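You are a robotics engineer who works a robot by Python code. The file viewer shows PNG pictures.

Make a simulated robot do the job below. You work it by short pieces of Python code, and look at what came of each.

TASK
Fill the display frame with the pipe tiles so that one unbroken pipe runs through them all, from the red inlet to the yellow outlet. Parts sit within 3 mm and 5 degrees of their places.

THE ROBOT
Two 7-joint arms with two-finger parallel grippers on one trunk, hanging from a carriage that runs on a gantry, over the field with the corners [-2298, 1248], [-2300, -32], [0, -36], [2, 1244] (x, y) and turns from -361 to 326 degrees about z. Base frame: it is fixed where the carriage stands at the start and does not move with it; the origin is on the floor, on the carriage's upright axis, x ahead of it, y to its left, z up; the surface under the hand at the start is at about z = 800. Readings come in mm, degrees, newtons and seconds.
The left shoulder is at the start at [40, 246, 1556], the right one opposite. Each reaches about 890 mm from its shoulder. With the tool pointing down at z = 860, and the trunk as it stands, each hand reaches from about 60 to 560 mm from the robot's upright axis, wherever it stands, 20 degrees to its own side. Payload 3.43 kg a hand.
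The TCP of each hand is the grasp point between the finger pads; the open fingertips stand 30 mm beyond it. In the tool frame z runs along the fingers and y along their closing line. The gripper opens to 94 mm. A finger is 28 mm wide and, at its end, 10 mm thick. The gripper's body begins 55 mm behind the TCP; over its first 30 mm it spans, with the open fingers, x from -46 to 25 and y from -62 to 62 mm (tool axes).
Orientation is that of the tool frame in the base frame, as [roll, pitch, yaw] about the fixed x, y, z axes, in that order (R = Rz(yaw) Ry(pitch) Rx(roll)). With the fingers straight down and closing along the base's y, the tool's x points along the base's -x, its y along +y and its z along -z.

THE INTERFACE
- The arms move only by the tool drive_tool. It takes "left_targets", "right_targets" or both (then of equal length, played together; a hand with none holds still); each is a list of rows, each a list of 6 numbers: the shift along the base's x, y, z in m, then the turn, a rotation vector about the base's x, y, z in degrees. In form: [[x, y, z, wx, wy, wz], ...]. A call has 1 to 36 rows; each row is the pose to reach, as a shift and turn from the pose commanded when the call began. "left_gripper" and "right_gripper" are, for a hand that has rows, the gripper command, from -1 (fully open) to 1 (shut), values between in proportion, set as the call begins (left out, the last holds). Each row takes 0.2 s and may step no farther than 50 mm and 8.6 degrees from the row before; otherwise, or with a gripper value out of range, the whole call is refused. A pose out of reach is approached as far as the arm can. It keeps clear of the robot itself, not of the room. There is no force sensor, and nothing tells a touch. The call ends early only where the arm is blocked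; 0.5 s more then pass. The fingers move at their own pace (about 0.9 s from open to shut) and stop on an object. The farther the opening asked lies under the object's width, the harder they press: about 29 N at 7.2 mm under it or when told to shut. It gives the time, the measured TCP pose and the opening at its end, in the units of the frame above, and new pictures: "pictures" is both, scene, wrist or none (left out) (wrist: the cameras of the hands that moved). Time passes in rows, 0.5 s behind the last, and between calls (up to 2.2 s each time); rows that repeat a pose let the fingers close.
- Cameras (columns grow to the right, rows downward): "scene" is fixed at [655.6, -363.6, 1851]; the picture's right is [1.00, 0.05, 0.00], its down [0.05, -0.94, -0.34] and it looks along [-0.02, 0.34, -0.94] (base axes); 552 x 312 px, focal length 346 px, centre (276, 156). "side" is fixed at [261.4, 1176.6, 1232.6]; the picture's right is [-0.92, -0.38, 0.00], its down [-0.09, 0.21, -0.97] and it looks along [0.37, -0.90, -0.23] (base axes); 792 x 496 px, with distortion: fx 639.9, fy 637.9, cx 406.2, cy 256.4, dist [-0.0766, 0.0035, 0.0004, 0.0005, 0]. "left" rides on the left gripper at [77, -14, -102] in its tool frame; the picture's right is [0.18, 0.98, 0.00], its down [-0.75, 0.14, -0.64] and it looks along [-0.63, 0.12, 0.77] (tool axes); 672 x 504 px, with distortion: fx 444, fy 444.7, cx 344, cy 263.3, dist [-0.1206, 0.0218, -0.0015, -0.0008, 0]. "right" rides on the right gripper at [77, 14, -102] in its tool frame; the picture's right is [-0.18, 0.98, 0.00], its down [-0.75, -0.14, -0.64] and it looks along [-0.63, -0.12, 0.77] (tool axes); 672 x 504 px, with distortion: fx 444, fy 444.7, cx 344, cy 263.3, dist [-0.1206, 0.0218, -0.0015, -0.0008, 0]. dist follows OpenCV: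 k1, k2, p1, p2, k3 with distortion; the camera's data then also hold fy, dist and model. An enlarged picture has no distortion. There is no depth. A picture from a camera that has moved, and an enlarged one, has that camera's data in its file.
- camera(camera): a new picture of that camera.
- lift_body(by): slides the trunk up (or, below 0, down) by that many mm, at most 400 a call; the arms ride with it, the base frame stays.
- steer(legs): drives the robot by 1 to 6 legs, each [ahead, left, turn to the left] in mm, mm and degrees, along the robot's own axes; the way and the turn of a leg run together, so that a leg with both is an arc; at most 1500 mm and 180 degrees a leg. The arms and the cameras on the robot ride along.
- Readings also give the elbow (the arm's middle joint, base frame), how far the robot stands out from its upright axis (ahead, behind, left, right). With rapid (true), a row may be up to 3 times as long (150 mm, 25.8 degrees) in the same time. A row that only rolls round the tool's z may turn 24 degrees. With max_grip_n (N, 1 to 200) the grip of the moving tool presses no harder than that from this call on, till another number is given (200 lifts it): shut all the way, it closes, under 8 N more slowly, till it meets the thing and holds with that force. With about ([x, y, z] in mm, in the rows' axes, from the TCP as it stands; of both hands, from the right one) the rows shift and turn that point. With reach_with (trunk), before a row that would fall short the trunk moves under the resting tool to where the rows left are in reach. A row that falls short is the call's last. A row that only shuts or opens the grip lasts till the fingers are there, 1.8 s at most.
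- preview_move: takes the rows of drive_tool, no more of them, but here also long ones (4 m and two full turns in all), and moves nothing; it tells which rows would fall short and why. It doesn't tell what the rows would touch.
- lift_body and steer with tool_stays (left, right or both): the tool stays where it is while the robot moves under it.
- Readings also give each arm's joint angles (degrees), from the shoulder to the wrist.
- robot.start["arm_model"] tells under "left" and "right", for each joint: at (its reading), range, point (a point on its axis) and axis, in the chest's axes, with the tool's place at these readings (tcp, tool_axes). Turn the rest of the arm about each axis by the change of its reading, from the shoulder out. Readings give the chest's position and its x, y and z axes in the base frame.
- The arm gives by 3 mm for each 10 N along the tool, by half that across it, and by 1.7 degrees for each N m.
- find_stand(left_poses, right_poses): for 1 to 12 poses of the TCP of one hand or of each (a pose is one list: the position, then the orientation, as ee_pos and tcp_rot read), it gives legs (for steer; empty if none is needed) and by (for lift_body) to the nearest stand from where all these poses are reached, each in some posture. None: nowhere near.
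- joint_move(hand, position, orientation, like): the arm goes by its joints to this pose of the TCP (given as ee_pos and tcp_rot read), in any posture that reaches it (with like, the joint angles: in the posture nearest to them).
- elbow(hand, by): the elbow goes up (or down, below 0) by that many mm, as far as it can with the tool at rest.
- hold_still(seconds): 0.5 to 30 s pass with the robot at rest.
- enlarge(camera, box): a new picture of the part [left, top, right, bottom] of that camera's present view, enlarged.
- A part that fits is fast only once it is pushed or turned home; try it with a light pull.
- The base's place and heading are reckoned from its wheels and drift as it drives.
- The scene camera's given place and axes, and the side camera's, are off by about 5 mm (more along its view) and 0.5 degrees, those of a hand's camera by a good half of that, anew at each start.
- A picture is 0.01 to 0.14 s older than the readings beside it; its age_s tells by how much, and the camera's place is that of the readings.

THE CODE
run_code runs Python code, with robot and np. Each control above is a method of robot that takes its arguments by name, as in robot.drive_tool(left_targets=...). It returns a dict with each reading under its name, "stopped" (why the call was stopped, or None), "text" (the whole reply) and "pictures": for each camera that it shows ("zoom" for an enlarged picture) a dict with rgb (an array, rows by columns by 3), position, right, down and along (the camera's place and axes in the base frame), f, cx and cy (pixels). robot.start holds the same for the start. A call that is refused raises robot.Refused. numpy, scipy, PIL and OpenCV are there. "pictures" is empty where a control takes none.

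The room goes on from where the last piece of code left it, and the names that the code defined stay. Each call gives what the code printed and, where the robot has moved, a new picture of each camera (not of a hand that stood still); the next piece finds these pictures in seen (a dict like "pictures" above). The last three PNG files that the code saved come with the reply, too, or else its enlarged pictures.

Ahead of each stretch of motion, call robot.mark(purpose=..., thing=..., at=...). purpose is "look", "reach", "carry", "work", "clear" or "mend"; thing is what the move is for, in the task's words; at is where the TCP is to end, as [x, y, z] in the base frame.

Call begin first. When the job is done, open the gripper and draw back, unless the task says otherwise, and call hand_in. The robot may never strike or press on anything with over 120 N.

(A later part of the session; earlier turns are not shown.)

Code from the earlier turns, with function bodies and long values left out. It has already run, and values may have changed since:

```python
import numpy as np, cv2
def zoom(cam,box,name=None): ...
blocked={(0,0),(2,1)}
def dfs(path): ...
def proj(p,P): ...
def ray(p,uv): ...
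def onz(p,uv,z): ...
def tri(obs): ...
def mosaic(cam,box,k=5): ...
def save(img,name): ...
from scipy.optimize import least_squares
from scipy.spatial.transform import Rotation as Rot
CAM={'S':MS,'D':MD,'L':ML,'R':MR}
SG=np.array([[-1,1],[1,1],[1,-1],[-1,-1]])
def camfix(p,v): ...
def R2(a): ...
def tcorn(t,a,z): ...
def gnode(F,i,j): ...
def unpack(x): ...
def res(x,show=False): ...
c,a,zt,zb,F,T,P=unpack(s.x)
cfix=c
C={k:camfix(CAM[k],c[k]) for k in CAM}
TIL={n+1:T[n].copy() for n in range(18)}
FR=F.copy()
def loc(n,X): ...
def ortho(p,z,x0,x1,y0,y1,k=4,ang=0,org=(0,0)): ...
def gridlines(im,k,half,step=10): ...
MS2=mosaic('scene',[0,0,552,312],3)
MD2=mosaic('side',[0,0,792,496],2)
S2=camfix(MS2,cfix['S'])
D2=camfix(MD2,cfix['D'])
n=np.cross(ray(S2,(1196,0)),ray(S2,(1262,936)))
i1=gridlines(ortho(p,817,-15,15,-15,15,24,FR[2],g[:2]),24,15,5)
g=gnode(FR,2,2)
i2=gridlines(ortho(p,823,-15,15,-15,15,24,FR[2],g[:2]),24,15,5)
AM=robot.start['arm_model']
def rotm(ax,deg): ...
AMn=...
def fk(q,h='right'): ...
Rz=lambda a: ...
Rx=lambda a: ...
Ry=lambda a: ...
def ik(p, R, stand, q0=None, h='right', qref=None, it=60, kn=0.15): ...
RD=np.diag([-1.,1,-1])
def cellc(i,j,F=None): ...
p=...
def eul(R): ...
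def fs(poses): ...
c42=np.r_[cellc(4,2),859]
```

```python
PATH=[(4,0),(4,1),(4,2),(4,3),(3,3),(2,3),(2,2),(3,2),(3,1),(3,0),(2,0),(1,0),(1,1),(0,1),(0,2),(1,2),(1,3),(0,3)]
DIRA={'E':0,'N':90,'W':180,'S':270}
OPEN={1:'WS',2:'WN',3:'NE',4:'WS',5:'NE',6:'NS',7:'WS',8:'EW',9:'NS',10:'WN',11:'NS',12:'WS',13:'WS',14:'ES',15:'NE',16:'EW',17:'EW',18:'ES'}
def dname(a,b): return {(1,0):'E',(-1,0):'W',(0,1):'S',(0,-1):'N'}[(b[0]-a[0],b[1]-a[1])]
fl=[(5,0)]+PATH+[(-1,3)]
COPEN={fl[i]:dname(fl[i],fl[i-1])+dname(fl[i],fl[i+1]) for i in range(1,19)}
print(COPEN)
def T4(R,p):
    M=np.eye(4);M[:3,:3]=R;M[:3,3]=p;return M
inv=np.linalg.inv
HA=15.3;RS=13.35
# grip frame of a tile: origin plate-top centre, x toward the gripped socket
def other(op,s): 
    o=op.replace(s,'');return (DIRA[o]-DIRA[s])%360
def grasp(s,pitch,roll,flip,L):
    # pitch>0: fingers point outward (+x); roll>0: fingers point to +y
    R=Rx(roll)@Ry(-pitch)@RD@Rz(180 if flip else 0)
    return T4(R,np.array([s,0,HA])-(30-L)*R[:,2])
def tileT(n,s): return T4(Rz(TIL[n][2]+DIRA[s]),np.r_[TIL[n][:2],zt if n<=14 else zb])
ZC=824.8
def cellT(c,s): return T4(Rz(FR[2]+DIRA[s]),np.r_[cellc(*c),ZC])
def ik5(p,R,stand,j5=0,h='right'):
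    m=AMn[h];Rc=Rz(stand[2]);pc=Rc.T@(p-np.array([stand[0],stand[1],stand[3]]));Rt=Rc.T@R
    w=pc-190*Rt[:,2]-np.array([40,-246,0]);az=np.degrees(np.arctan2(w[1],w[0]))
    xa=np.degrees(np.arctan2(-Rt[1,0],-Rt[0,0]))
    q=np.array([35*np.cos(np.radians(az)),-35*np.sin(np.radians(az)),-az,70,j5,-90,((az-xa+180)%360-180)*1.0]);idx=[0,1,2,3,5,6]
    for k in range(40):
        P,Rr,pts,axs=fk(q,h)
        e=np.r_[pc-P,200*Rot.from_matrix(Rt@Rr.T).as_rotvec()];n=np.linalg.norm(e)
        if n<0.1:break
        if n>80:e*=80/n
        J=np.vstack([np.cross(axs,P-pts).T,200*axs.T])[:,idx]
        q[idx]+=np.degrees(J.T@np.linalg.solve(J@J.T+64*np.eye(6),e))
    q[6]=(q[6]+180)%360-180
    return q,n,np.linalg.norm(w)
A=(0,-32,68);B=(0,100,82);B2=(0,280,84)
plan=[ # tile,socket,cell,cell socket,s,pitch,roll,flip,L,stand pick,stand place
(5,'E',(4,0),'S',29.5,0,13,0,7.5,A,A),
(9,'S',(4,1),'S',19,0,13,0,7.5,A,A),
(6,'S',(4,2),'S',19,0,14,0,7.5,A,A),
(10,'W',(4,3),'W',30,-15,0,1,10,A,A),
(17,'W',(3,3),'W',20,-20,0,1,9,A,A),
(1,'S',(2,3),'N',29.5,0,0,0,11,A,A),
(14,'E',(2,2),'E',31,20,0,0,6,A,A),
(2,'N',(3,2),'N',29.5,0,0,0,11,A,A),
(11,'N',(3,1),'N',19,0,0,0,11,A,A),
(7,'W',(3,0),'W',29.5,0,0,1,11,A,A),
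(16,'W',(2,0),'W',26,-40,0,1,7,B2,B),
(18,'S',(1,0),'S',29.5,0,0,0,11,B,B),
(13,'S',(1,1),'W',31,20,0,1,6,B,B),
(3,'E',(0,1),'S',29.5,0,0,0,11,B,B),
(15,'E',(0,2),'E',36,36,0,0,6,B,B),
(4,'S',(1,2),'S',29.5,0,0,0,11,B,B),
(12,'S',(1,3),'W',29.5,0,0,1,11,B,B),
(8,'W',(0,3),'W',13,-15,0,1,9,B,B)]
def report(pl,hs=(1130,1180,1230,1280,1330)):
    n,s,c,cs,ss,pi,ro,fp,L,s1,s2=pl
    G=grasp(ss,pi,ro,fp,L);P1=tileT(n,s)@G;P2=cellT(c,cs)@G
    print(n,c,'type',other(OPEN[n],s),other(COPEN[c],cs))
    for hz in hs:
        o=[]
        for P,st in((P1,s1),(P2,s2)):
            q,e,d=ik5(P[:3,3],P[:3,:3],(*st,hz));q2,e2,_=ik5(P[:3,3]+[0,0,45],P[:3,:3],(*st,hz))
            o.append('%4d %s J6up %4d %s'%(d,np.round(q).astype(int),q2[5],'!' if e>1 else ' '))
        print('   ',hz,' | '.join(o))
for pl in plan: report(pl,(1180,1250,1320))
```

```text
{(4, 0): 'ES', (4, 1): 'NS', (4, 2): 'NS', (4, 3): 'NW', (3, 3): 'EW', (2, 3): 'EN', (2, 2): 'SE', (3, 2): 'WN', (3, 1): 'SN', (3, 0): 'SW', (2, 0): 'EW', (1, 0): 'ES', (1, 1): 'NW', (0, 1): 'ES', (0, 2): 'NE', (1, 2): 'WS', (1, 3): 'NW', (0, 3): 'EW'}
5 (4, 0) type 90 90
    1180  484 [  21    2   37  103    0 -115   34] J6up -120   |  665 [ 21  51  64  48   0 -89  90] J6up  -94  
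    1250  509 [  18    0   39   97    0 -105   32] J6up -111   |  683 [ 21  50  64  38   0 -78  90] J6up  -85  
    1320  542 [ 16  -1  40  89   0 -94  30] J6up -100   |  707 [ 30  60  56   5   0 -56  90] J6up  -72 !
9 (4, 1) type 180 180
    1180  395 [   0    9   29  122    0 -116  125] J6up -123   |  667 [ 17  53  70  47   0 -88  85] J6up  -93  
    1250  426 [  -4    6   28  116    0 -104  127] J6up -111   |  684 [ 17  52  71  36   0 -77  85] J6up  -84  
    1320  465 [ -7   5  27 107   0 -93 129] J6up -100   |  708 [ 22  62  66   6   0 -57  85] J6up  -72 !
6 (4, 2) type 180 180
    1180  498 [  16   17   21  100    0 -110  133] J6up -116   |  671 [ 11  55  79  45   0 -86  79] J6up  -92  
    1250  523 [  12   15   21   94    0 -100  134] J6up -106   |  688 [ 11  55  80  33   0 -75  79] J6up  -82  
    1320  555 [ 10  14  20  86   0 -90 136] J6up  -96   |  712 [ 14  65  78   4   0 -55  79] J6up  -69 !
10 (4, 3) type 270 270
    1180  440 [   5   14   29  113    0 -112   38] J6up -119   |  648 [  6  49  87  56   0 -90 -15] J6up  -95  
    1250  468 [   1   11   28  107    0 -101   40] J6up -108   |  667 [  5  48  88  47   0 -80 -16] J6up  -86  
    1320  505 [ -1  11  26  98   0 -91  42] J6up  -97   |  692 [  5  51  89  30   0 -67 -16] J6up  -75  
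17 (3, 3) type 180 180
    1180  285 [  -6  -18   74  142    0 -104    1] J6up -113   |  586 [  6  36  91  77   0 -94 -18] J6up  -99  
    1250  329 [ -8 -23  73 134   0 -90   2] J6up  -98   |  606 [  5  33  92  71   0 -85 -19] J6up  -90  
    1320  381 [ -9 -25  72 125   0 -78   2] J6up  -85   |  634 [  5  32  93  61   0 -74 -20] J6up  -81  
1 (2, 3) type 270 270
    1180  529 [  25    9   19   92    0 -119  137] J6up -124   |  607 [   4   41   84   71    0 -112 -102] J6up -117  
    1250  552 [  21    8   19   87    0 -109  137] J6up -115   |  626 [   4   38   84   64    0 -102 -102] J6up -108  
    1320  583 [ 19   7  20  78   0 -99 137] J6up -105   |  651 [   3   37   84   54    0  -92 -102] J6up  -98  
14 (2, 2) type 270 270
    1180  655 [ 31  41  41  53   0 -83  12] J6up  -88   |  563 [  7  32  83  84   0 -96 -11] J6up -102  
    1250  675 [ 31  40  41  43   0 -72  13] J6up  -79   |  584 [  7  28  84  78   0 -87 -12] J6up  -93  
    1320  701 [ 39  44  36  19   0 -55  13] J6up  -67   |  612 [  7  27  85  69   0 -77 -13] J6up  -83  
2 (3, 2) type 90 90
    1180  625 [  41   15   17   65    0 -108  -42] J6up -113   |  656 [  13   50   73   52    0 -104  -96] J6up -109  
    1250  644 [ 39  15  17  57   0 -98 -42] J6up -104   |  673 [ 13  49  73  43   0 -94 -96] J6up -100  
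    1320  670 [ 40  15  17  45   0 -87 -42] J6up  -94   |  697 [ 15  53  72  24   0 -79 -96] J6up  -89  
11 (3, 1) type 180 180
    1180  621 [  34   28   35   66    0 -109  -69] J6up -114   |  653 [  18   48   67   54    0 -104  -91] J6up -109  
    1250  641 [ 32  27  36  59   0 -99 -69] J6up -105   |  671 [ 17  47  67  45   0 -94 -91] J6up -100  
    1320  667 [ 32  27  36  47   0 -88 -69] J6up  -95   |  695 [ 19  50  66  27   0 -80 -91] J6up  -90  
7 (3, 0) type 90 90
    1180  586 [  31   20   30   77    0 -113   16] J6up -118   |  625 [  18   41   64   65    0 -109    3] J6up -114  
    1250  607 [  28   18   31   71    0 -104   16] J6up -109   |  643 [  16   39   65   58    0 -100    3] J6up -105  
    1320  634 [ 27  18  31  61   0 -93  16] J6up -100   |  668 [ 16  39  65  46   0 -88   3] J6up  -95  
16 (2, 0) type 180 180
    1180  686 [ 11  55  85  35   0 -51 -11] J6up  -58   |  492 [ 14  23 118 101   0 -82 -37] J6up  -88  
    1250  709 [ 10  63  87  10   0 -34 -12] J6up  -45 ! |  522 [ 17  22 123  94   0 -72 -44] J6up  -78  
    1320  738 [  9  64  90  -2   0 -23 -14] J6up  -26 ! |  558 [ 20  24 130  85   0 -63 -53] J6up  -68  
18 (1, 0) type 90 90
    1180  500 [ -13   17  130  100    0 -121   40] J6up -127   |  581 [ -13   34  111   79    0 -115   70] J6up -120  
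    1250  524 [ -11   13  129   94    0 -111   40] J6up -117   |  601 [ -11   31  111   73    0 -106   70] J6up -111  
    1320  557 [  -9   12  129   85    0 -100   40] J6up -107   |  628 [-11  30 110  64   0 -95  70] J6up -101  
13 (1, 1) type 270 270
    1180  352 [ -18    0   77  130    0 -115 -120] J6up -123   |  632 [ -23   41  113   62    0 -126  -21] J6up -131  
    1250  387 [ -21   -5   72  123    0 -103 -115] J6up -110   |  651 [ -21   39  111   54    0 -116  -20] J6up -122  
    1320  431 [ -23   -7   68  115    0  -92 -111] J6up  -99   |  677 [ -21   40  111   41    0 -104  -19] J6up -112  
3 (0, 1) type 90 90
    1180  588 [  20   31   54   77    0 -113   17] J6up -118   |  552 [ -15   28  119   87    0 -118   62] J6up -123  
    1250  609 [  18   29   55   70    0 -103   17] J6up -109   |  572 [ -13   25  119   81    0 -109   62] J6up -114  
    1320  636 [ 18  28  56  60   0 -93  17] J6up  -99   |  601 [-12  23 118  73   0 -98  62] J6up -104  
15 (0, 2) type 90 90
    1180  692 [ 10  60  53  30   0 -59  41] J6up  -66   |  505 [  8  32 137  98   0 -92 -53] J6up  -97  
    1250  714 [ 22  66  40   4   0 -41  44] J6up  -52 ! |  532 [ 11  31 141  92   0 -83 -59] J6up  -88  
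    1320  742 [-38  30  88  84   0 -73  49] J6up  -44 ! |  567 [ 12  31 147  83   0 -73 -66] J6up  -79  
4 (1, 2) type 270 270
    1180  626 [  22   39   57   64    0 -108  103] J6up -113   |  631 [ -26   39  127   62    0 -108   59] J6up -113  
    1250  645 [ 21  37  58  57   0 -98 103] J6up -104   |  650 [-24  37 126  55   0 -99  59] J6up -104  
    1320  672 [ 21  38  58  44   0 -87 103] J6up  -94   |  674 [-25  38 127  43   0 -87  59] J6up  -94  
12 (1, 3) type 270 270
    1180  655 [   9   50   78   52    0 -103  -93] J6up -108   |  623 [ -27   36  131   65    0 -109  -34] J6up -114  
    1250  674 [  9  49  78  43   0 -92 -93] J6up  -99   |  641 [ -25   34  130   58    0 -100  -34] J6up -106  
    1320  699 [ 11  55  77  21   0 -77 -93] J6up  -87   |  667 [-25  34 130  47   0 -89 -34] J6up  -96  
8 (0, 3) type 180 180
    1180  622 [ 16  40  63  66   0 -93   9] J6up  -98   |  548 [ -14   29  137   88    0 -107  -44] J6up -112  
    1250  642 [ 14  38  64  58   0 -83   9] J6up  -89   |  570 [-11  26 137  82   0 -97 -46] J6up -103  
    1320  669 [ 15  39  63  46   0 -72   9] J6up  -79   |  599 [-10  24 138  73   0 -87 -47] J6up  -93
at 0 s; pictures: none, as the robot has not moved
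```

```python
from scipy.ndimage import map_coordinates, gaussian_filter1d
from scipy.spatial import cKDTree, ConvexHull
TH=8.0;RB=11.5;AH=27.5
def ring(c,t,r,n=72):
    t=np.array(t,float);u=np.array([0,0,1.]);v=np.cross(t,u);a=np.linspace(0,2*np.pi,n,endpoint=False)
    return np.array(c)+r*(np.outer(np.cos(a),u)+np.outer(np.sin(a),v))
def dvec(s): a=np.radians(DIRA[s]);return np.array([np.cos(a),np.sin(a),0]).round()
def pipe_parts(op):
    h=np.array([0,0,HA]);parts=[]
    for s in op:
        d=dvec(s); parts.append(np.vstack([ring(h+d*x,d,r) for x,r in [(12,RB)]+[(x,RS) for x in np.linspace(13.3,28.4,16)]+[(29,RS-0.6)]]))
    d1,d2=dvec(op[0]),dvec(op[1])
    if d1@d2<-0.5: parts.append(np.vstack([ring(h+d1*x,d1,RB) for x in np.linspace(-12,12,25)]))
    else:
        c=h+12*(d1+d2);aa=np.linspace(0,np.pi/2,17)
        rs=[ring(c-12*(np.cos(a)*d2+np.sin(a)*d1),np.sin(a)*d2-np.cos(a)*d1,RB) for a in aa]
        parts+=[np.vstack([rs[i],(rs[i]+rs[i+1])/2,rs[i+1]]) for i in range(16)]
    return parts
_PP={}
def parts_of(op):
    if op not in _PP:_PP[op]=pipe_parts(op)
    return _PP[op]
def xf(M,P): return P@M[:3,:3].T+M[:3,3]
def feat(p):
    if 'fb' not in p:
        I=p['rgb'].astype(np.float32);p['fb']=I[...,2]-I[...,0];p['fB']=I[...,2];p['fg']=I.mean(2);p['fR']=I[...,0];p['fG']=I[...,1]
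    return p
def samp(I,uv): return map_coordinates(I,[uv[...,1],uv[...,0]],order=1,mode='constant',cval=np.nan)
def hull_edges(uv):
    H=ConvexHull(uv);return H
def inside(H,uv,m=0): return (uv@H.equations[:,:2].T+H.equations[:,2]).max(1)<m
def hull_samples(p,M,P,step):
    uv=proj(p,xf(M,P));H=ConvexHull(uv);v=H.vertices;out=[];ns=[];carry=0
    for a,b in zip(v,np.roll(v,-1)):
        d=uv[b]-uv[a];L=np.linalg.norm(d)
        if L<1e-6:continue
        ts=np.arange(carry,L,step);carry=(ts[-1]+step-L) if len(ts) else carry-L
        for t in ts: out.append(P[a]+(P[b]-P[a])*t/L);ns.append([d[1]/L,-d[0]/L])
    return H,np.array(out).reshape(-1,3),np.array(ns).reshape(-1,2)
def plate_pts(b=0.5):
    o=[]
    for sx,sy in SG:
        for z,sz in((0,-1),(-TH,1)):
            o+=[[sx*(AH-b),sy*(AH-b),z],[sx*AH,sy*(AH-b),z+sz*b],[sx*(AH-b),sy*AH,z+sz*b]]
    return np.array(o)
def search(I,uv,n,rad,sig,mode='fall'):
    ts=np.arange(-rad-3*sig,rad+3*sig+.01,0.5);tg=np.stack([-n[:,1],n[:,0]],1)
    pr=np.mean([samp(I,uv[:,None]+ts[None,:,None]*n[:,None]+k*tg[:,None]) for k in(-1.5,0,1.5)],0)
    ok=~np.isnan(pr).any(1);pr=np.nan_to_num(pr)
    g=-gaussian_filter1d(pr,sig*2,axis=1,order=1) if mode=='fall' else gaussian_filter1d(pr,sig*2,axis=1)
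    g2=np.where(np.abs(ts)<=rad,g,-1e9);i=g2.argmax(1).clip(1,len(ts)-2);r=np.arange(len(uv))
    a,b,c=g[r,i-1],g[r,i],g[r,i+1];den=a-2*b+c
    ok&=(b>=a)&(b>=c)&(den<0)
    t=ts[i]+0.5*np.where(ok,0.5*(a-c)/np.where(den==0,-1,den),0)
    return uv+t[:,None]*n,ok
def tile_obs(p,M,op,rad_mm,occ=None):
    feat(p);ppm=p['f']/((M[:3,3]-p['position'])@p['along']);step=max(2.5,ppm*1.2);sig=max(0.8,0.12*ppm);rad=max(2,rad_mm*ppm);off=max(2.5,0.7*ppm)
    hs=[hull_samples(p,M,P,step) for P in parts_of(op)]
    X=np.vstack([h[1] for h in hs]);N=np.vstack([h[2] for h in hs]);uv=proj(p,xf(M,X));keep=np.ones(len(X),bool)
    for h in hs: keep&=~inside(h[0],uv+N*0.3*ppm)
    X,N,uv=X[keep],N[keep],uv[keep]
    e,ok=search(p['fb'],uv,N,rad,sig)
    i_,o_=samp(p['fb'],e-off*N),samp(p['fb'],e+off*N)
    ok&=(i_>90)&(o_<70)&(i_-o_>70)
    Hp,Xp,Np=hull_samples(p,M,plate_pts(),step);uvp=proj(p,xf(M,Xp));keep=np.ones(len(Xp),bool)
    for h in hs: keep&=~inside(h[0],uvp,1.5*ppm)
    Xp,Np,uvp=Xp[keep],Np[keep],uvp[keep]
    ep,okp=search(p['fB'],uvp,Np,rad,sig)
    Bi,Bo,bi=samp(p['fB'],ep-off*Np),samp(p['fB'],ep+off*Np),samp(p['fb'],ep-off*Np)
    okp&=(Bi>105)&(Bi-Bo>30)&(np.abs(bi)<50)
    X=np.vstack([X[ok],Xp[okp]]);N=np.vstack([N[ok],Np[okp]]);e=np.vstack([e[ok],ep[okp]]);ty=np.r_[np.zeros(ok.sum()),np.ones(okp.sum())]
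    if occ is not None and len(e):
        k=np.ones(len(e),bool)
        for Hh in occ: k&=~inside(Hh,e,1.2*ppm)
        X,N,e,ty=X[k],N[k],e[k],ty[k]
    return dict(X=X,N=N,e=e,ty=ty,ppm=ppm)
def rib_model(pitch=60.0,step=2.5):
    X=[];D=[]
    for i in range(6):
        for j in range(4):
            for t in np.arange(5,55.1,step): X.append([(i-2.5)*pitch,(2-j)*pitch-t,0]);D.append([0,1,0])
    for j in range(5):
        for i in range(5):
            for t in np.arange(5,55.1,step): X.append([(i-2.5)*pitch+t,(2-j)*pitch,0]);D.append([1,0,0])
    return np.array(X,float),np.array(D,float)
RIBX,RIBD=rib_model()
def rib_obs(p,M,rad_mm,occ=None,near=None):
    feat(p);Xw=xf(M,RIBX);dep=(Xw-p['position'])@p['along'];k=dep>30
    if near is not None: k&=np.linalg.norm(Xw[:,:2]-near[:2],axis=1)<near[2]
    X,D=RIBX[k],RIBD[k];uv=proj(p,xf(M,X));d=proj(p,xf(M,X+D))-uv;d/=np.linalg.norm(d,axis=1,keepdims=True);N=np.stack([d[:,1],-d[:,0]],1)
    k=(uv[:,0]>0)&(uv[:,1]>0)&(uv[:,0]<p['rgb'].shape[1])&(uv[:,1]<p['rgb'].shape[0]);X,N,uv=X[k],N[k],uv[k]
    if len(X)==0: return dict(X=X,N=N,e=uv,ty=np.zeros(0),ppm=1)
    ppm=p['f']/np.median((xf(M,X)-p['position'])@p['along'])
    e,ok=search(p['fg'],uv,N,max(2,rad_mm*ppm),max(0.7,0.2*ppm),'peak')
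    c=samp(p['fg'],e);l,r=samp(p['fg'],e-2.6*ppm*N),samp(p['fg'],e+2.6*ppm*N);b=samp(p['fb'],e)
    ok&=(c-np.minimum(l,r)>25)&(c-np.maximum(l,r)>6)&(c<200)&(b>0)&(b<50)&(samp(p['fG'],e)>samp(p['fR'],e))
    if occ is not None:
        for Hh in occ: ok&=~inside(Hh,e,2*ppm)
    return dict(X=X[ok],N=N[ok],e=e[ok],ty=np.full(ok.sum(),2),ppm=ppm)
def eres(p,M,o): return ((proj(p,xf(M,o['X']))-o['e'])*o['N']).sum(1)/o['ppm']
def draw(p,items):
    im=p['rgb'].copy()
    for M,o in items:
        r=eres(p,M,o)
        for e,rr in zip(o['e'],r): cv2.circle(im,(int(round(e[0])),int(round(e[1]))),1 if o['ppm']<4 else 2,(0,255,0) if abs(rr)<0.4 else (255,0,0),-1)
    return im
def TM(t,z): return T4(Rz(t[2]),[t[0],t[1],z])
def unp(x):
    return {k:x[6*i:6*i+6] for i,k in enumerate('SDLR')},x[24],x[25],x[26:30],x[30:].reshape(18,3)
x=np.r_[np.concatenate([cfix[k] for k in 'SDLR']),zt,zb,FR[0],FR[1],FR[2],FR[4],np.ravel([TIL[n] for n in range(1,19)])]
for k in CAM: feat(CAM[k])
VIS={'S':range(1,19),'D':range(1,19),'L':[1,2,3,4,5,6,7,8,9,10,11,12,13],'R':[13,17,18]}
for rad in (2.0,1.0):
    c,z1,z2,Ff,Tt=unp(x);Cc={k:camfix(CAM[k],c[k]) for k in CAM}
    OB=[(k,n,tile_obs(Cc[k],TM(Tt[n-1],z1 if n<=14 else z2),OPEN[n],rad)) for k in VIS for n in VIS[k]]+[(k,0,rib_obs(Cc[k],TM(Ff,Ff[3]),rad)) for k in 'SLR']
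    def rs(x):
        c,z1,z2,Ff,Tt=unp(x);Cc={k:camfix(CAM[k],c[k]) for k in CAM}
        r=[eres(Cc[k],TM(Tt[n-1],z1 if n<=14 else z2) if n else TM(Ff,Ff[3]),o)/0.5 for k,n,o in OB]
        r+=[np.r_[c[k][:3]/4,c[k][3:]/0.35]*0.3 for k in 'SD']+[np.r_[c[k][:3]/2,c[k][3:]/0.22]*0.3 for k in 'LR']
        return np.concatenate(r)
    x=least_squares(rs,x,loss='soft_l1',f_scale=0.5,max_nfev=25).x
c,z1,z2,Ff,Tt=unp(x);Cc={k:camfix(CAM[k],c[k]) for k in CAM}
print(c,z1,z2,Ff);print(Tt-np.array([TIL[n] for n in range(1,19)]))
for k in 'SDLR':
    it=[(TM(Tt[n-1],z1 if n<=14 else z2) if n else TM(Ff,Ff[3]),o) for kk,n,o in OB if kk==k]
    r=np.concatenate([eres(Cc[k],M,o) for M,o in it]);ty=np.concatenate([o['ty'] for M,o in it])
    print(k,[(t,int((ty==t).sum()),np.median(r[ty==t]).round(2),np.median(np.abs(r[ty==t])).round(2)) for t in (0,1,2) if (ty==t).any()])
    if k!='D': save(draw(Cc[k],it),k+'.png')
```

```text
{'S': array([ 1.  , -1.77, -1.02, -0.67,  0.05,  0.07]), 'D': array([ 1.2 ,  0.2 ,  3.33, -0.08, -0.46, -0.05]), 'L': array([-1.52, -1.09,  0.52,  0.1 , -0.01, -0.16]), 'R': array([ 0.87,  1.55, -1.06, -0.13, -0.23,  0.14])} 814.7447234337751 810.7064591421947 [ 814.54 -204.27   -5.58  823.88]
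[[-0.05  0.5  -0.34]
 [-0.05  0.62 -0.21]
 [ 0.22  0.73 -0.7 ]
 [-0.11  0.87 -0.21]
 [ 0.23  0.43 -0.19]
 [ 0.06  0.57 -0.07]
 [-0.14  0.26  0.01]
 [-0.07  0.53 -0.24]
 [ 0.15  0.57 -0.33]
 [ 0.16  0.53 -0.19]
 [ 0.12  0.3  -0.22]
 [-0.11  0.41 -0.36]
 [ 0.31  0.78 -0.38]
 [ 0.45  0.19 -0.08]
 [-0.17  1.23 -1.35]
 [ 0.7  -0.29  0.01]
 [ 0.14  0.98 -0.47]
 [-0.14  0.68 -0.04]]
S [(0, 2117, np.float64(0.27), np.float64(0.27)), (1, 1424, np.float64(-0.17), np.float64(0.22)), (2, 988, np.float64(-0.0), np.float64(0.08))]
D [(0, 1746, np.float64(0.1), np.float64(0.14)), (1, 1148, np.float64(-0.61), np.float64(0.61))]
L [(0, 1968, np.float64(0.18), np.float64(0.18)), (1, 1463, np.float64(-0.37), np.float64(0.38)), (2, 200, np.float64(0.06), np.float64(0.1))]
R [(0, 359, np.float64(0.13), np.float64(0.13)), (1, 311, np.float64(-0.25), np.float64(0.26)), (2, 616, np.float64(0.02), np.float64(0.08))]
at 0 s; pictures: S.png, L.png, R.png
```

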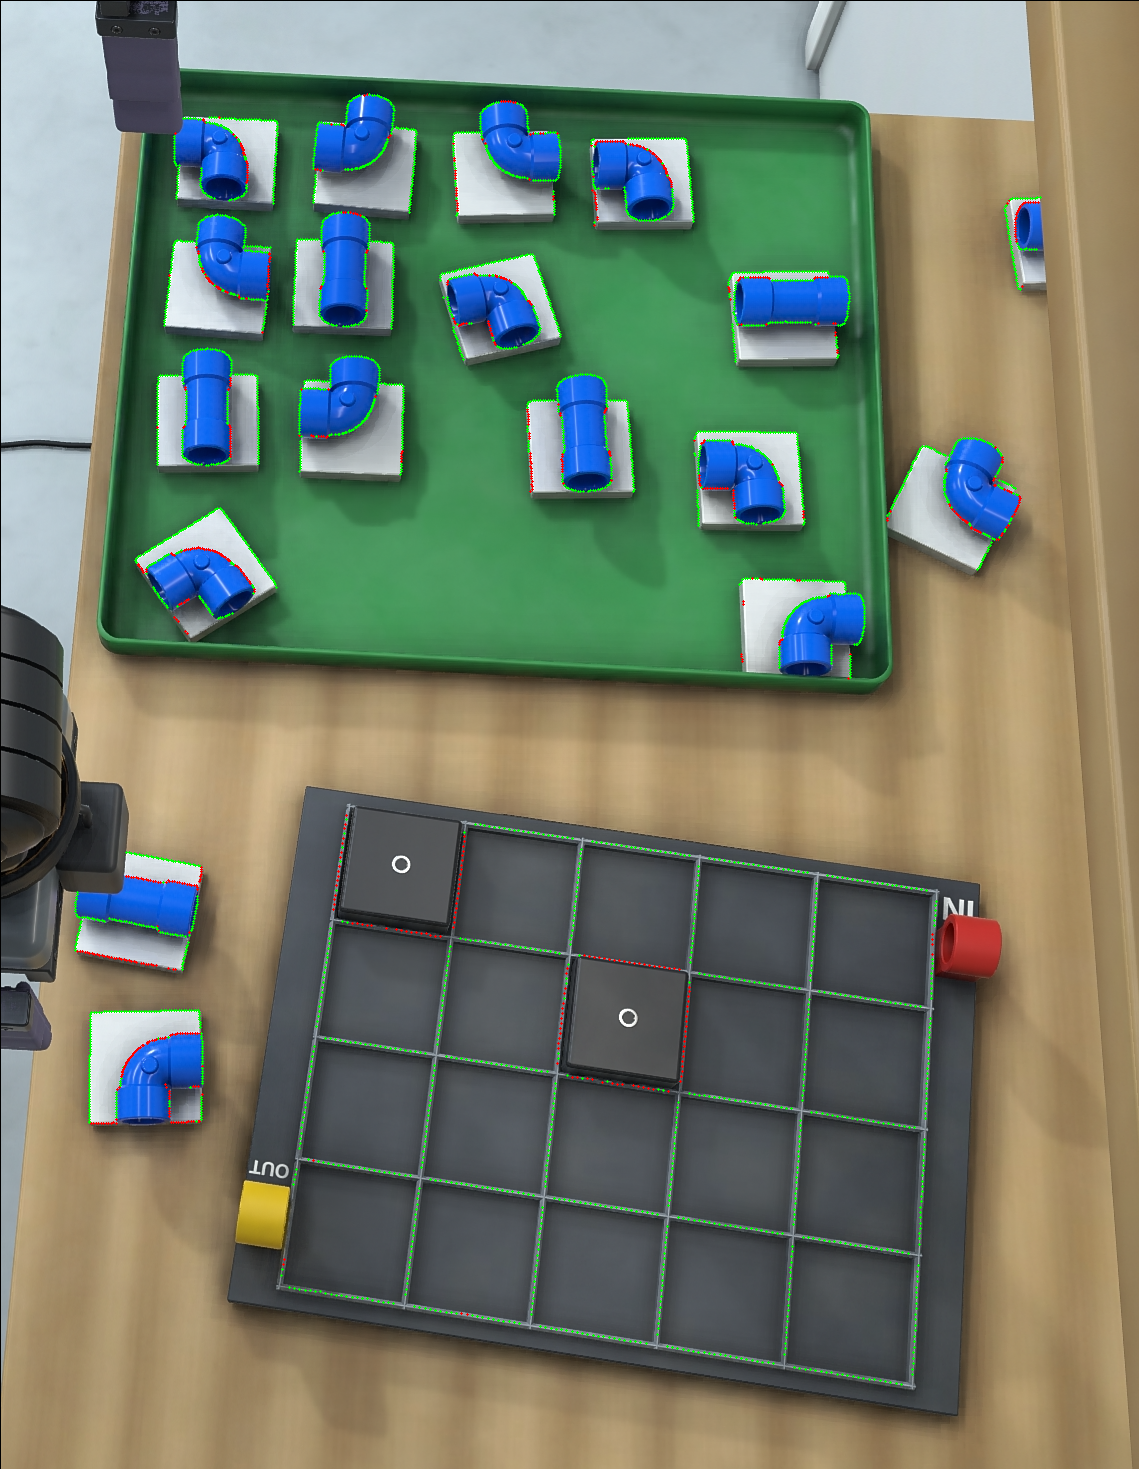

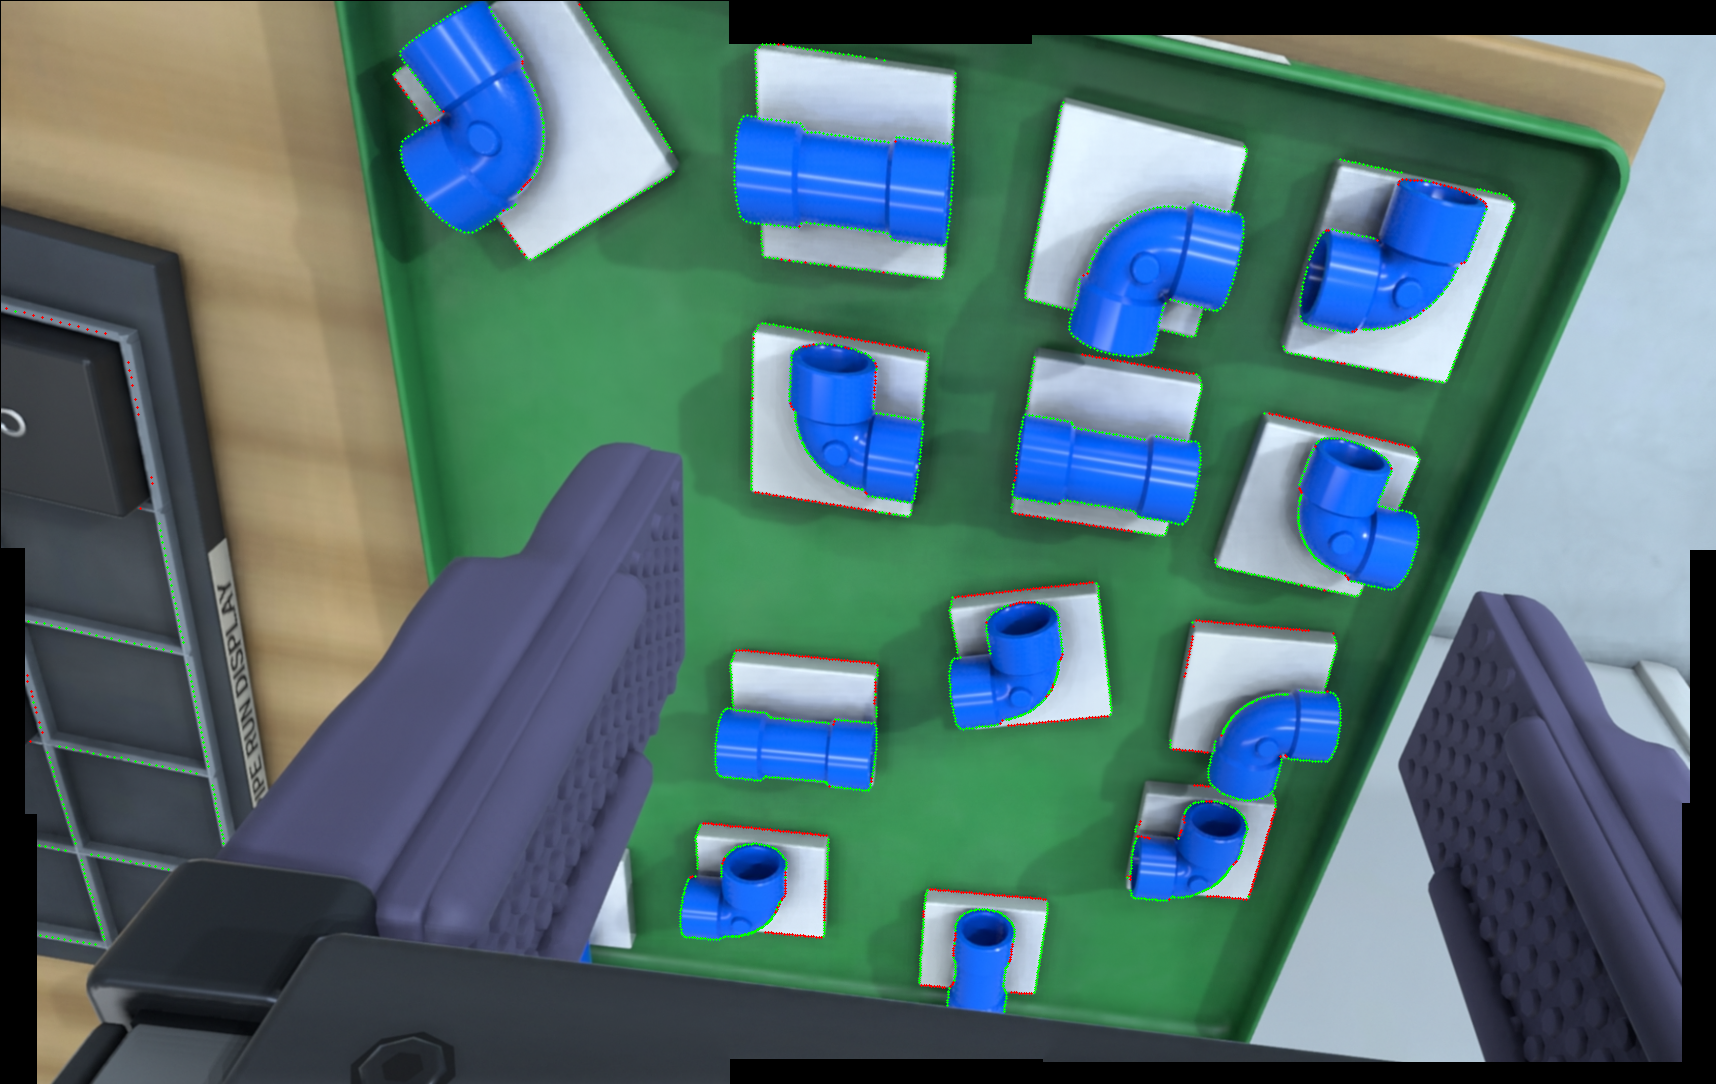

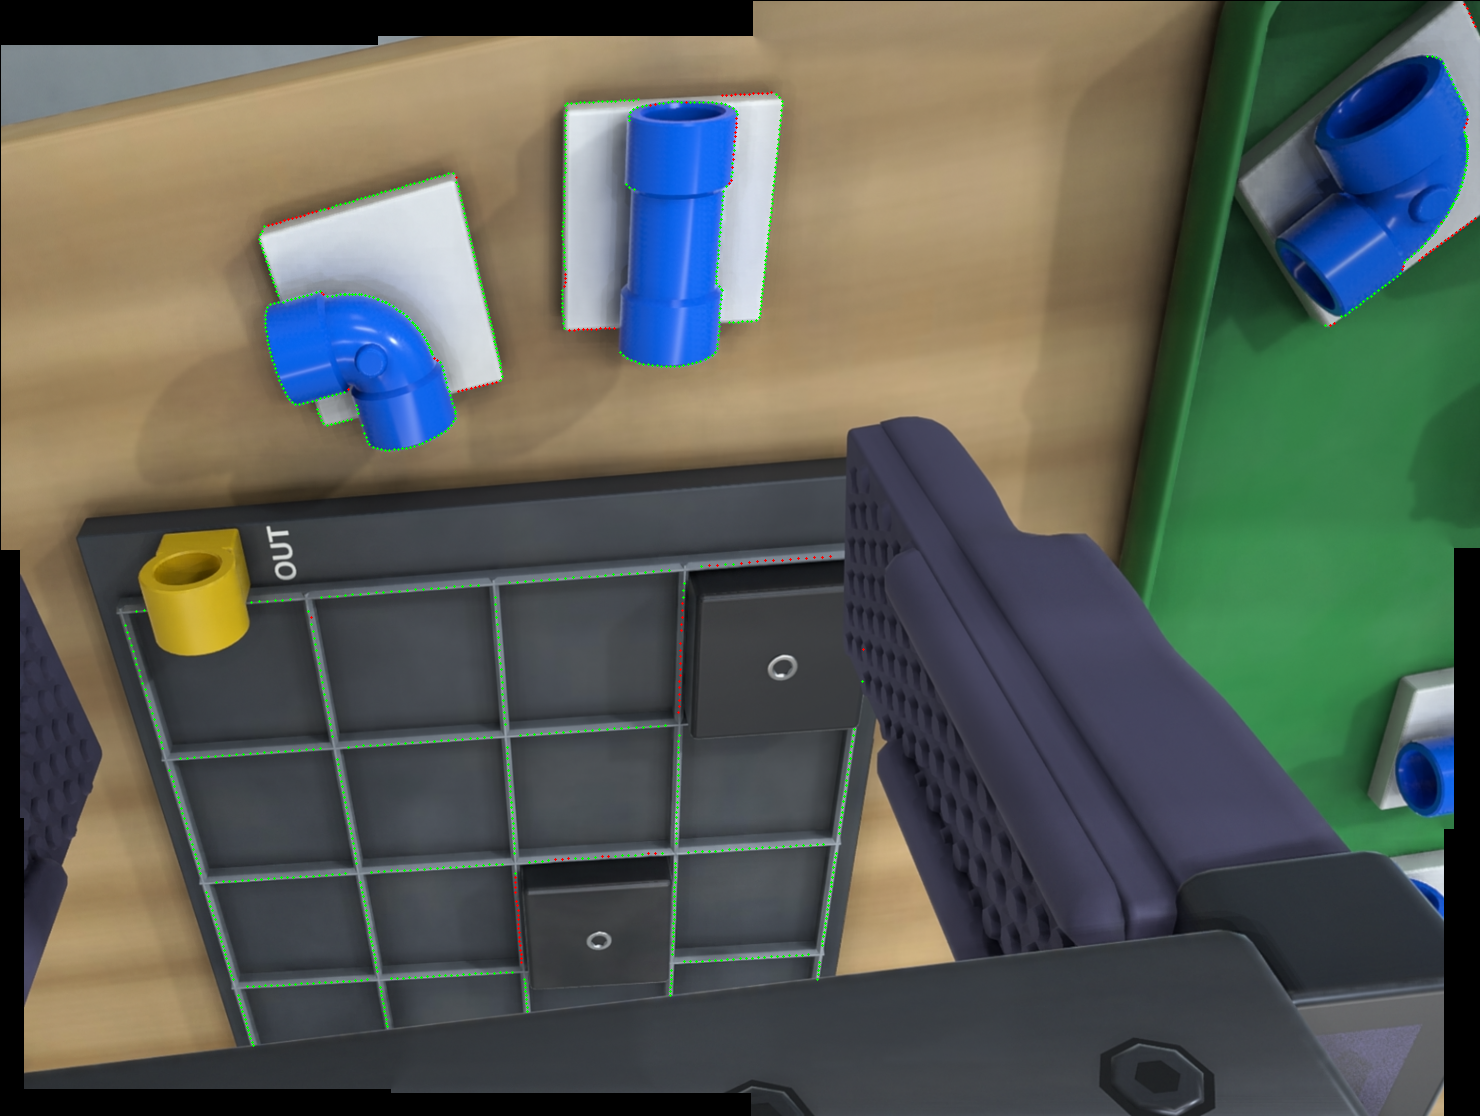

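```python
def near_block(X):
    k=np.zeros(len(X),bool)
    for (i,j) in blocked: k|=(np.abs(X[:,0]-(i-2)*60)<31)&(np.abs(X[:,1]-(1.5-j)*60)<31)
    return k
kk=~near_block(RIBX);RIBX,RIBD=RIBX[kk],RIBD[kk]
def shaped(o,sh):
    X=o['X'].copy();pl=o['ty']==1;pp=o['ty']==0
    X[pl,:2]*=1+sh[0]/AH;X[pl,2]*=1+sh[1]/TH;X[pp,2]+=sh[2]
    return X,np.where(pp,sh[3],0)
for rad in (1.2,):
    c,z1,z2,Ff,Tt=unp(x[:84]);Cc={k:camfix(CAM[k],c[k]) for k in CAM}
    OB=[(k,n,tile_obs(Cc[k],TM(Tt[n-1],z1 if n<=14 else z2),OPEN[n],rad)) for k in VIS for n in VIS[k]]+[(k,0,rib_obs(Cc[k],TM(Ff,Ff[3]),rad)) for k in 'SLR']
    def rs(y):
        c,z1,z2,Ff,Tt=unp(y[:84]);sh=y[84:];Cc={k:camfix(CAM[k],c[k]) for k in CAM};r=[]
        for k,n,o in OB:
            X,d=shaped(o,sh);M=TM(Tt[n-1],z1 if n<=14 else z2) if n else TM(Ff,Ff[3])
            r.append((eres(Cc[k],M,dict(o,X=X))+d+np.where(o['ty']==1,sh[4],0)/o['ppm']+np.where(o['ty']==0,sh[5],0)/o['ppm'])/0.5)
        r+=[np.r_[c[k][:3]/4,c[k][3:]/0.35]*0.3 for k in 'SD']+[np.r_[c[k][:3]/2,c[k][3:]/0.22]*0.3 for k in 'LR']
        return np.concatenate(r)
    y=least_squares(rs,np.r_[x[:84],np.zeros(6)],loss='soft_l1',f_scale=0.4,max_nfev=30).x
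c,z1,z2,Ff,Tt=unp(y[:84]);print(c,z1,z2,Ff,'shape dAH dTH dHA dR pxplate pxpipe',y[84:],np.median(np.abs(rs(y)))*0.5)
Cc={k:camfix(CAM[k],c[k]) for k in CAM}
im=ortho(Cc['S'],823.7,520,1060,-10,390,3)
for n in range(1,16):
    q=tcorn(Tt[n-1],55,0)[:,:2];cv2.polylines(im,[np.int32(np.c_[(q[:,0]-520)*3,(390-q[:,1])*3])],True,(255,0,0),1)
save(im,'a.png')
```

```text
{'S': array([ 0.86, -4.39, -1.8 , -0.53,  0.04,  0.07]), 'D': array([ 0.82,  2.07,  3.21, -0.08, -0.45, -0.05]), 'L': array([-1.41, -0.62,  0.99,  0.1 ,  0.05, -0.18]), 'R': array([ 0.87,  1.05, -1.33, -0.11, -0.22,  0.18])} 814.8051012371602 810.841266688504 [ 814.66 -204.42   -5.59  823.49] shape dAH dTH dHA dR pxplate pxpipe [ 0.29  1.66 -0.65  0.03 -0.33 -0.45] 0.08772406787651774
at 0 s; pictures: a.png
```

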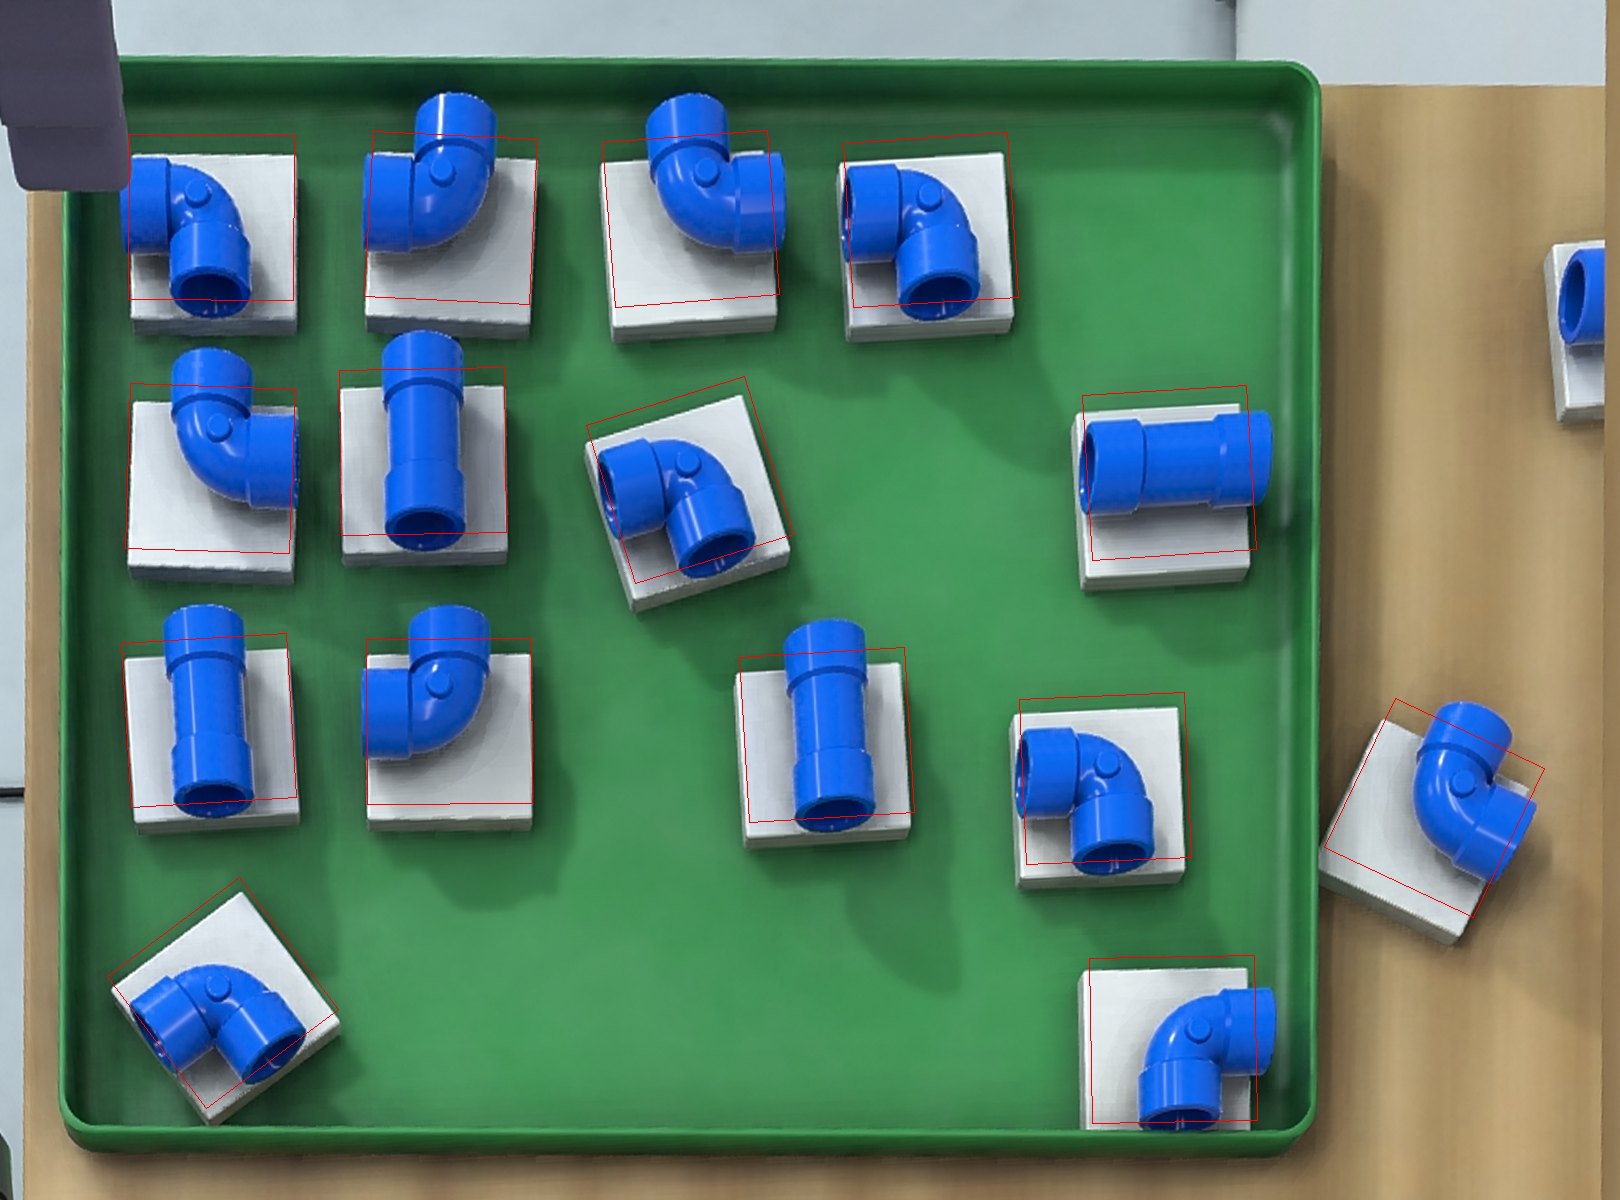

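```python
cfix=c;zt,zb=z1,z2;TIL={n+1:Tt[n].copy() for n in range(18)};FR=np.array([Ff[0],Ff[1],Ff[2],60.0,Ff[3]])
AH=27.8;TH=9.7;HA=14.65;RS=13.3;RB=11.45;_PP.clear();ZC=FR[4]+3.2
def box_pts(x0,x1,y0,y1,z0,z1,st=1.5):
    ax=[np.linspace(a,b,max(2,int(abs(b-a)/st)+1)) for a,b in((x0,x1),(y0,y1),(z0,z1))]
    G=np.stack(np.meshgrid(*ax,indexing='ij'),-1);m=np.zeros(G.shape[:3],bool);m[[0,-1]]=m[:,[0,-1]]=m[:,:,[0,-1]]=True
    return G[m]
def hand_boxes(w):
    b=[]
    for s in(1,-1): b+=[(-14,14,s*w/2,s*(w/2+10),8,30),(-14.5,14.5,s*w/2,s*(w/2+15),-55,8)]
    return b+[(-46,25,-50,50,-85,-55)]
def hand_pts(w): return np.vstack([box_pts(*b) for b in hand_boxes(w)[:4]]+[box_pts(*hand_boxes(w)[4],st=5),box_pts(68,104,-4,32,-130,-92,st=5)])
def sd_box(P,c,h):
    q=np.abs(P-c)-h;return np.linalg.norm(np.maximum(q,0),axis=1)+np.minimum(q.max(1),0)
def sd_cyl(P,d,a,b,r):
    Q=P-[0,0,HA];t=Q@d;rad=np.linalg.norm(Q-np.outer(t,d),axis=1);q=np.stack([np.maximum(a-t,t-b),rad-r],1)
    return np.linalg.norm(np.maximum(q,0),axis=1)+np.minimum(q.max(1),0)
def sd_tile(Pw,M,op,skip=None):
    P=xf(inv(M),Pw);o={'plate':sd_box(P,[0,0,-TH/2],[AH,AH,TH/2]).min()}
    for s in op:
        if s!=skip:o['sock']=min(o.get('sock',99),sd_cyl(P,dvec(s),12.5,29,RS).min())
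    if skip is None:o['body']=(np.linalg.norm(P-[0,0,HA],axis=1)-13).min()
    return o
def sd_rim(P):
    return min(sd_box(P,c,h).min() for c,h in [([542.5,190,812],[2.5,180,11.8]),([957,190,812],[3.5,180,11.8]),([750,12,812],[210,3,11.8]),([750,369.5,812],[210,3,11.8])])
def sd_frame(Pw):
    P=xf(inv(TM(FR,FR[4])),Pw);d=[sd_box(P,[(i-2.5)*60,0,-3.5],[1.5,121,3.5]).min() for i in range(6)]+[sd_box(P,[0,(2-j)*60,-3.5],[151,1.5,3.5]).min() for j in range(5)]
    d+=[sd_box(P,[(i-2)*60,(1.5-j)*60,4],[27.5,27.5,11]).min() for i,j in blocked]+[sd_box(P,[164,90,13],[13,16,21]).min(),sd_box(P,[-164,-90,13],[13,16,21]).min()]
    return min(d)
def cellM(c): return T4(Rz(FR[2]),np.r_[cellc(*c),ZC])
def tileM(n): return TM(TIL[n],zt if n<=14 else zb)
A=(0,-32,68);B=(0,225,68)
plan=[ # tile,socket,cell,cell socket,s,pitch,roll,flip,L,stand,chest z
(5,'E',(4,0),'S',30,0,13,0,7,A,1250),
(9,'S',(4,1),'S',21,0,13,0,7,A,1250),
(6,'S',(4,2),'S',21,0,14,0,7,A,1250),
(1,'S',(4,3),'W',31,-14,0,1,9,A,1250),
(8,'W',(3,3),'W',22,-28,0,1,7,A,1250),
(2,'W',(2,3),'N',30,0,0,1,11,A,1250),
(14,'E',(2,2),'E',31.5,18,0,0,6.5,A,1250),
(10,'N',(3,2),'N',30,0,-9,0,8,A,1250),
(11,'N',(3,1),'N',21,0,0,0,11,A,1250),
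(7,'W',(3,0),'W',30,0,0,1,11,A,1250),
(16,'W',(2,0),'W',22,-42,0,1,4.5,B,1100),
(15,'E',(1,0),'S',36.5,36,0,0,4,B,1100),
(12,'S',(1,1),'W',30,0,8,1,8,B,1260),
(18,'S',(0,1),'S',30,0,10,0,8,B,1260),
(3,'E',(0,2),'E',30,0,0,0,11,B,1260),
(13,'S',(1,2),'S',31.5,18,0,0,6.5,B,1260),
(4,'S',(1,3),'W',30.5,-10,0,1,10,B,1260),
(17,'E',(0,3),'E',11,16,0,0,8,B,1260)]
def yawof(R):
    z=R[:,2];ax=np.cross([0,0,-1],z);s=np.linalg.norm(ax);tv=ax/s*np.degrees(np.arcsin(min(s,1))) if s>1e-9 else np.zeros(3)
    R0=Rot.from_rotvec(-tv,degrees=True).as_matrix()@R
    return np.degrees(np.arctan2(-R0[1,0],-R0[0,0])),tv
def check(plan,w=35):
    HP=hand_pts(w)
    for k,pl in enumerate(plan):
        n,s,c,cs,ss,pi,ro,fp,L,st,hz=pl
        G=grasp(ss,pi,ro,fp,L);P1=tileT(n,s)@G;P2=cellT(c,cs)@G
        sweep=lambda P:np.vstack([xf(P,HP)+[0,0,d] for d in(0,8,16)])
        X1,X2=sweep(P1),sweep(P2);own=sd_tile(xf(P1,HP),tileM(n),OPEN[n],s);ownS=sd_tile(X1,tileM(n),OPEN[n],s)
        nb=min([99]+[min(sd_tile(X1,tileM(q[0]),OPEN[q[0]]).values()) for q in plan[k+1:]])
        nc=min([99]+[min(sd_tile(X2,cellM(q[2]),COPEN[q[2]]).values()) for q in plan[:k]])
        print(n,c,'ok' if other(OPEN[n],s)==other(COPEN[c],cs) else 'WRONG','plate %.1f sock %.1f/%.1f nb %.1f rim %.1f | cell nb %.1f frame %.1f'%(own['plate'],own['sock'],ownS['sock'],nb,sd_rim(X1),nc,sd_frame(X2)))
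        o=[]
        for P in(P1,P2):
            q,e,d=ik5(P[:3,3],P[:3,:3],(*st,hz));q2,e2,_=ik5(P[:3,3]+[0,0,45],P[:3,:3],(*st,hz))
            o.append('yaw %4d d %4d %s J6up %4d %s'%(yawof(P[:3,:3])[0],d,np.round(q).astype(int),q2[5],'!' if e>1 else ' '))
        print('      ',' | '.join(o))
check(plan)
```

```text
5 (4, 0) ok plate 1.6 sock 2.7/2.7 nb 2.6 rim 60.2 | cell nb 99.0 frame 2.6
       yaw   -2 d  510 [  18    0   39   97    0 -105   32] J6up -111   | yaw  -95 d  682 [ 21  50  64  38   0 -78  90] J6up  -85  
9 (4, 1) ok plate 1.6 sock 20.0/19.6 nb 21.7 rim 16.5 | cell nb 38.1 frame 4.8
       yaw  -86 d  425 [  -4    6   28  116    0 -105  127] J6up -111   | yaw  -95 d  684 [ 16  52  71  36   0 -78  85] J6up  -84  
6 (4, 2) ok plate 1.2 sock 20.0/19.6 nb 26.1 rim 81.6 | cell nb 38.1 frame 4.4
       yaw  -89 d  522 [  12   15   21   94    0 -101  134] J6up -107   | yaw  -95 d  688 [ 11  55  80  33   0 -75  79] J6up  -82  
1 (4, 3) ok plate 6.0 sock 2.8/2.2 nb 22.6 rim 17.7 | cell nb 4.1 frame 5.8
       yaw   89 d  520 [  19   -1   32   95    0 -102  -53] J6up -108   | yaw   -5 d  668 [  5  48  88  46   0 -81 -15] J6up  -87  
8 (3, 3) ok plate 3.2 sock 19.3/19.3 nb 33.0 rim 48.7 | cell nb 37.6 frame 5.1
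       yaw    3 d  669 [ 36  33  14  46   0 -68  36] J6up  -74   | yaw   -5 d  583 [  8  28  95  78   0 -79 -23] J6up  -85  
2 (2, 3) ok plate 3.6 sock 2.7/2.7 nb 64.9 rim 19.5 | cell nb 4.4 frame 6.9
       yaw   -2 d  606 [  31   12   19   71    0 -104   49] J6up -110   | yaw  -95 d  625 [   4   38   84   65    0 -103   78] J6up -108  
14 (2, 2) ok plate 4.1 sock 2.7/2.7 nb 33.9 rim 1.4 | cell nb 3.2 frame 5.0
       yaw    1 d  682 [ 34  42  40  38   0 -72  12] J6up  -79   | yaw   -5 d  590 [  7  30  84  76   0 -89 -11] J6up  -94  
10 (3, 2) ok plate 2.4 sock 2.7/2.7 nb 32.1 rim 91.3 | cell nb 4.0 frame 5.1
       yaw   90 d  519 [  12   13   29   95    0 -104  -53] J6up -110   | yaw   84 d  641 [ 10  41  76  58   0 -91 -96] J6up  -97  
11 (3, 1) ok plate 3.6 sock 19.9/19.9 nb 23.6 rim 125.1 | cell nb 6.0 frame 5.0
       yaw   93 d  642 [ 32  27  36  58   0 -99 -69] J6up -105   | yaw   84 d  670 [ 17  47  67  45   0 -94 -91] J6up -101  
7 (3, 0) ok plate 3.6 sock 2.7/2.7 nb 36.0 rim 111.3 | cell nb 4.4 frame 5.0
       yaw   17 d  606 [  28   18   31   71    0 -104   16] J6up -109   | yaw   -5 d  642 [  16   39   65   58    0 -100    3] J6up -106  
16 (2, 0) ok plate 2.5 sock 21.7/21.7 nb 41.5 rim 46.7 | cell nb 39.9 frame 5.0
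       yaw    5 d  682 [ 41  49  36  38   0 -57   7] J6up  -62   | yaw   -5 d  504 [ 17  32 108  99   0 -91 -41] J6up  -96  
15 (1, 0) ok plate 3.2 sock 1.7/1.7 nb 34.7 rim 34.9 | cell nb 1.7 frame 5.0
       yaw  -25 d  680 [ 25  59  41  39   0 -69  33] J6up  -73   | yaw  -95 d  568 [ -30   41   81   82    0 -115   84] J6up -118  
12 (1, 1) ok plate 2.9 sock 2.7/2.7 nb 99.0 rim 34.9 | cell nb 4.1 frame 5.1
       yaw   92 d  659 [ 15  42  70  51   0 -87 -99] J6up  -93   | yaw   -5 d  612 [ -12   33   99   69    0 -100  -24] J6up -106  
18 (0, 1) ok plate 2.0 sock 2.7/2.7 nb 64.6 rim 183.0 | cell nb 3.9 frame 5.2
       yaw  -85 d  557 [  -6   22  128   85    0 -102   28] J6up -108   | yaw  -95 d  587 [ -6  29 114  77   0 -98  52] J6up -104  
3 (0, 2) ok plate 3.6 sock 2.7/2.7 nb 6.5 rim 18.7 | cell nb 4.4 frame 6.9
       yaw    4 d  600 [  20   24   48   73    0 -104   11] J6up -109   | yaw   -5 d  655 [-16  42 114  53   0 -97 -34] J6up -103  
13 (1, 2) ok plate 4.1 sock 2.7/2.7 nb 99.0 rim -0.0 | cell nb 3.2 frame 7.4
       yaw  -53 d  409 [ -15   -3   73  119    0 -100   50] J6up -107   | yaw  -95 d  664 [-23  43 100  48   0 -86  67] J6up  -92  
4 (1, 3) ok plate 4.9 sock 2.7/1.7 nb 99.0 rim 63.1 | cell nb 3.9 frame 5.7
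       yaw   93 d  637 [ 27  30  60  60   0 -98 -90] J6up -104   | yaw   -5 d  662 [-19  43 127  49   0 -88 -43] J6up  -94  
17 (0, 3) ok plate 3.1 sock 8.7/8.7 nb 99.0 rim 102.9 | cell nb 5.6 frame 6.4
       yaw   -7 d  465 [   8    9  120  107    0 -100  -46] J6up -106   | yaw   -5 d  635 [-13  38 129  61   0 -88 -48] J6up  -94
at 0 s; pictures: none, as the robot has not moved
```

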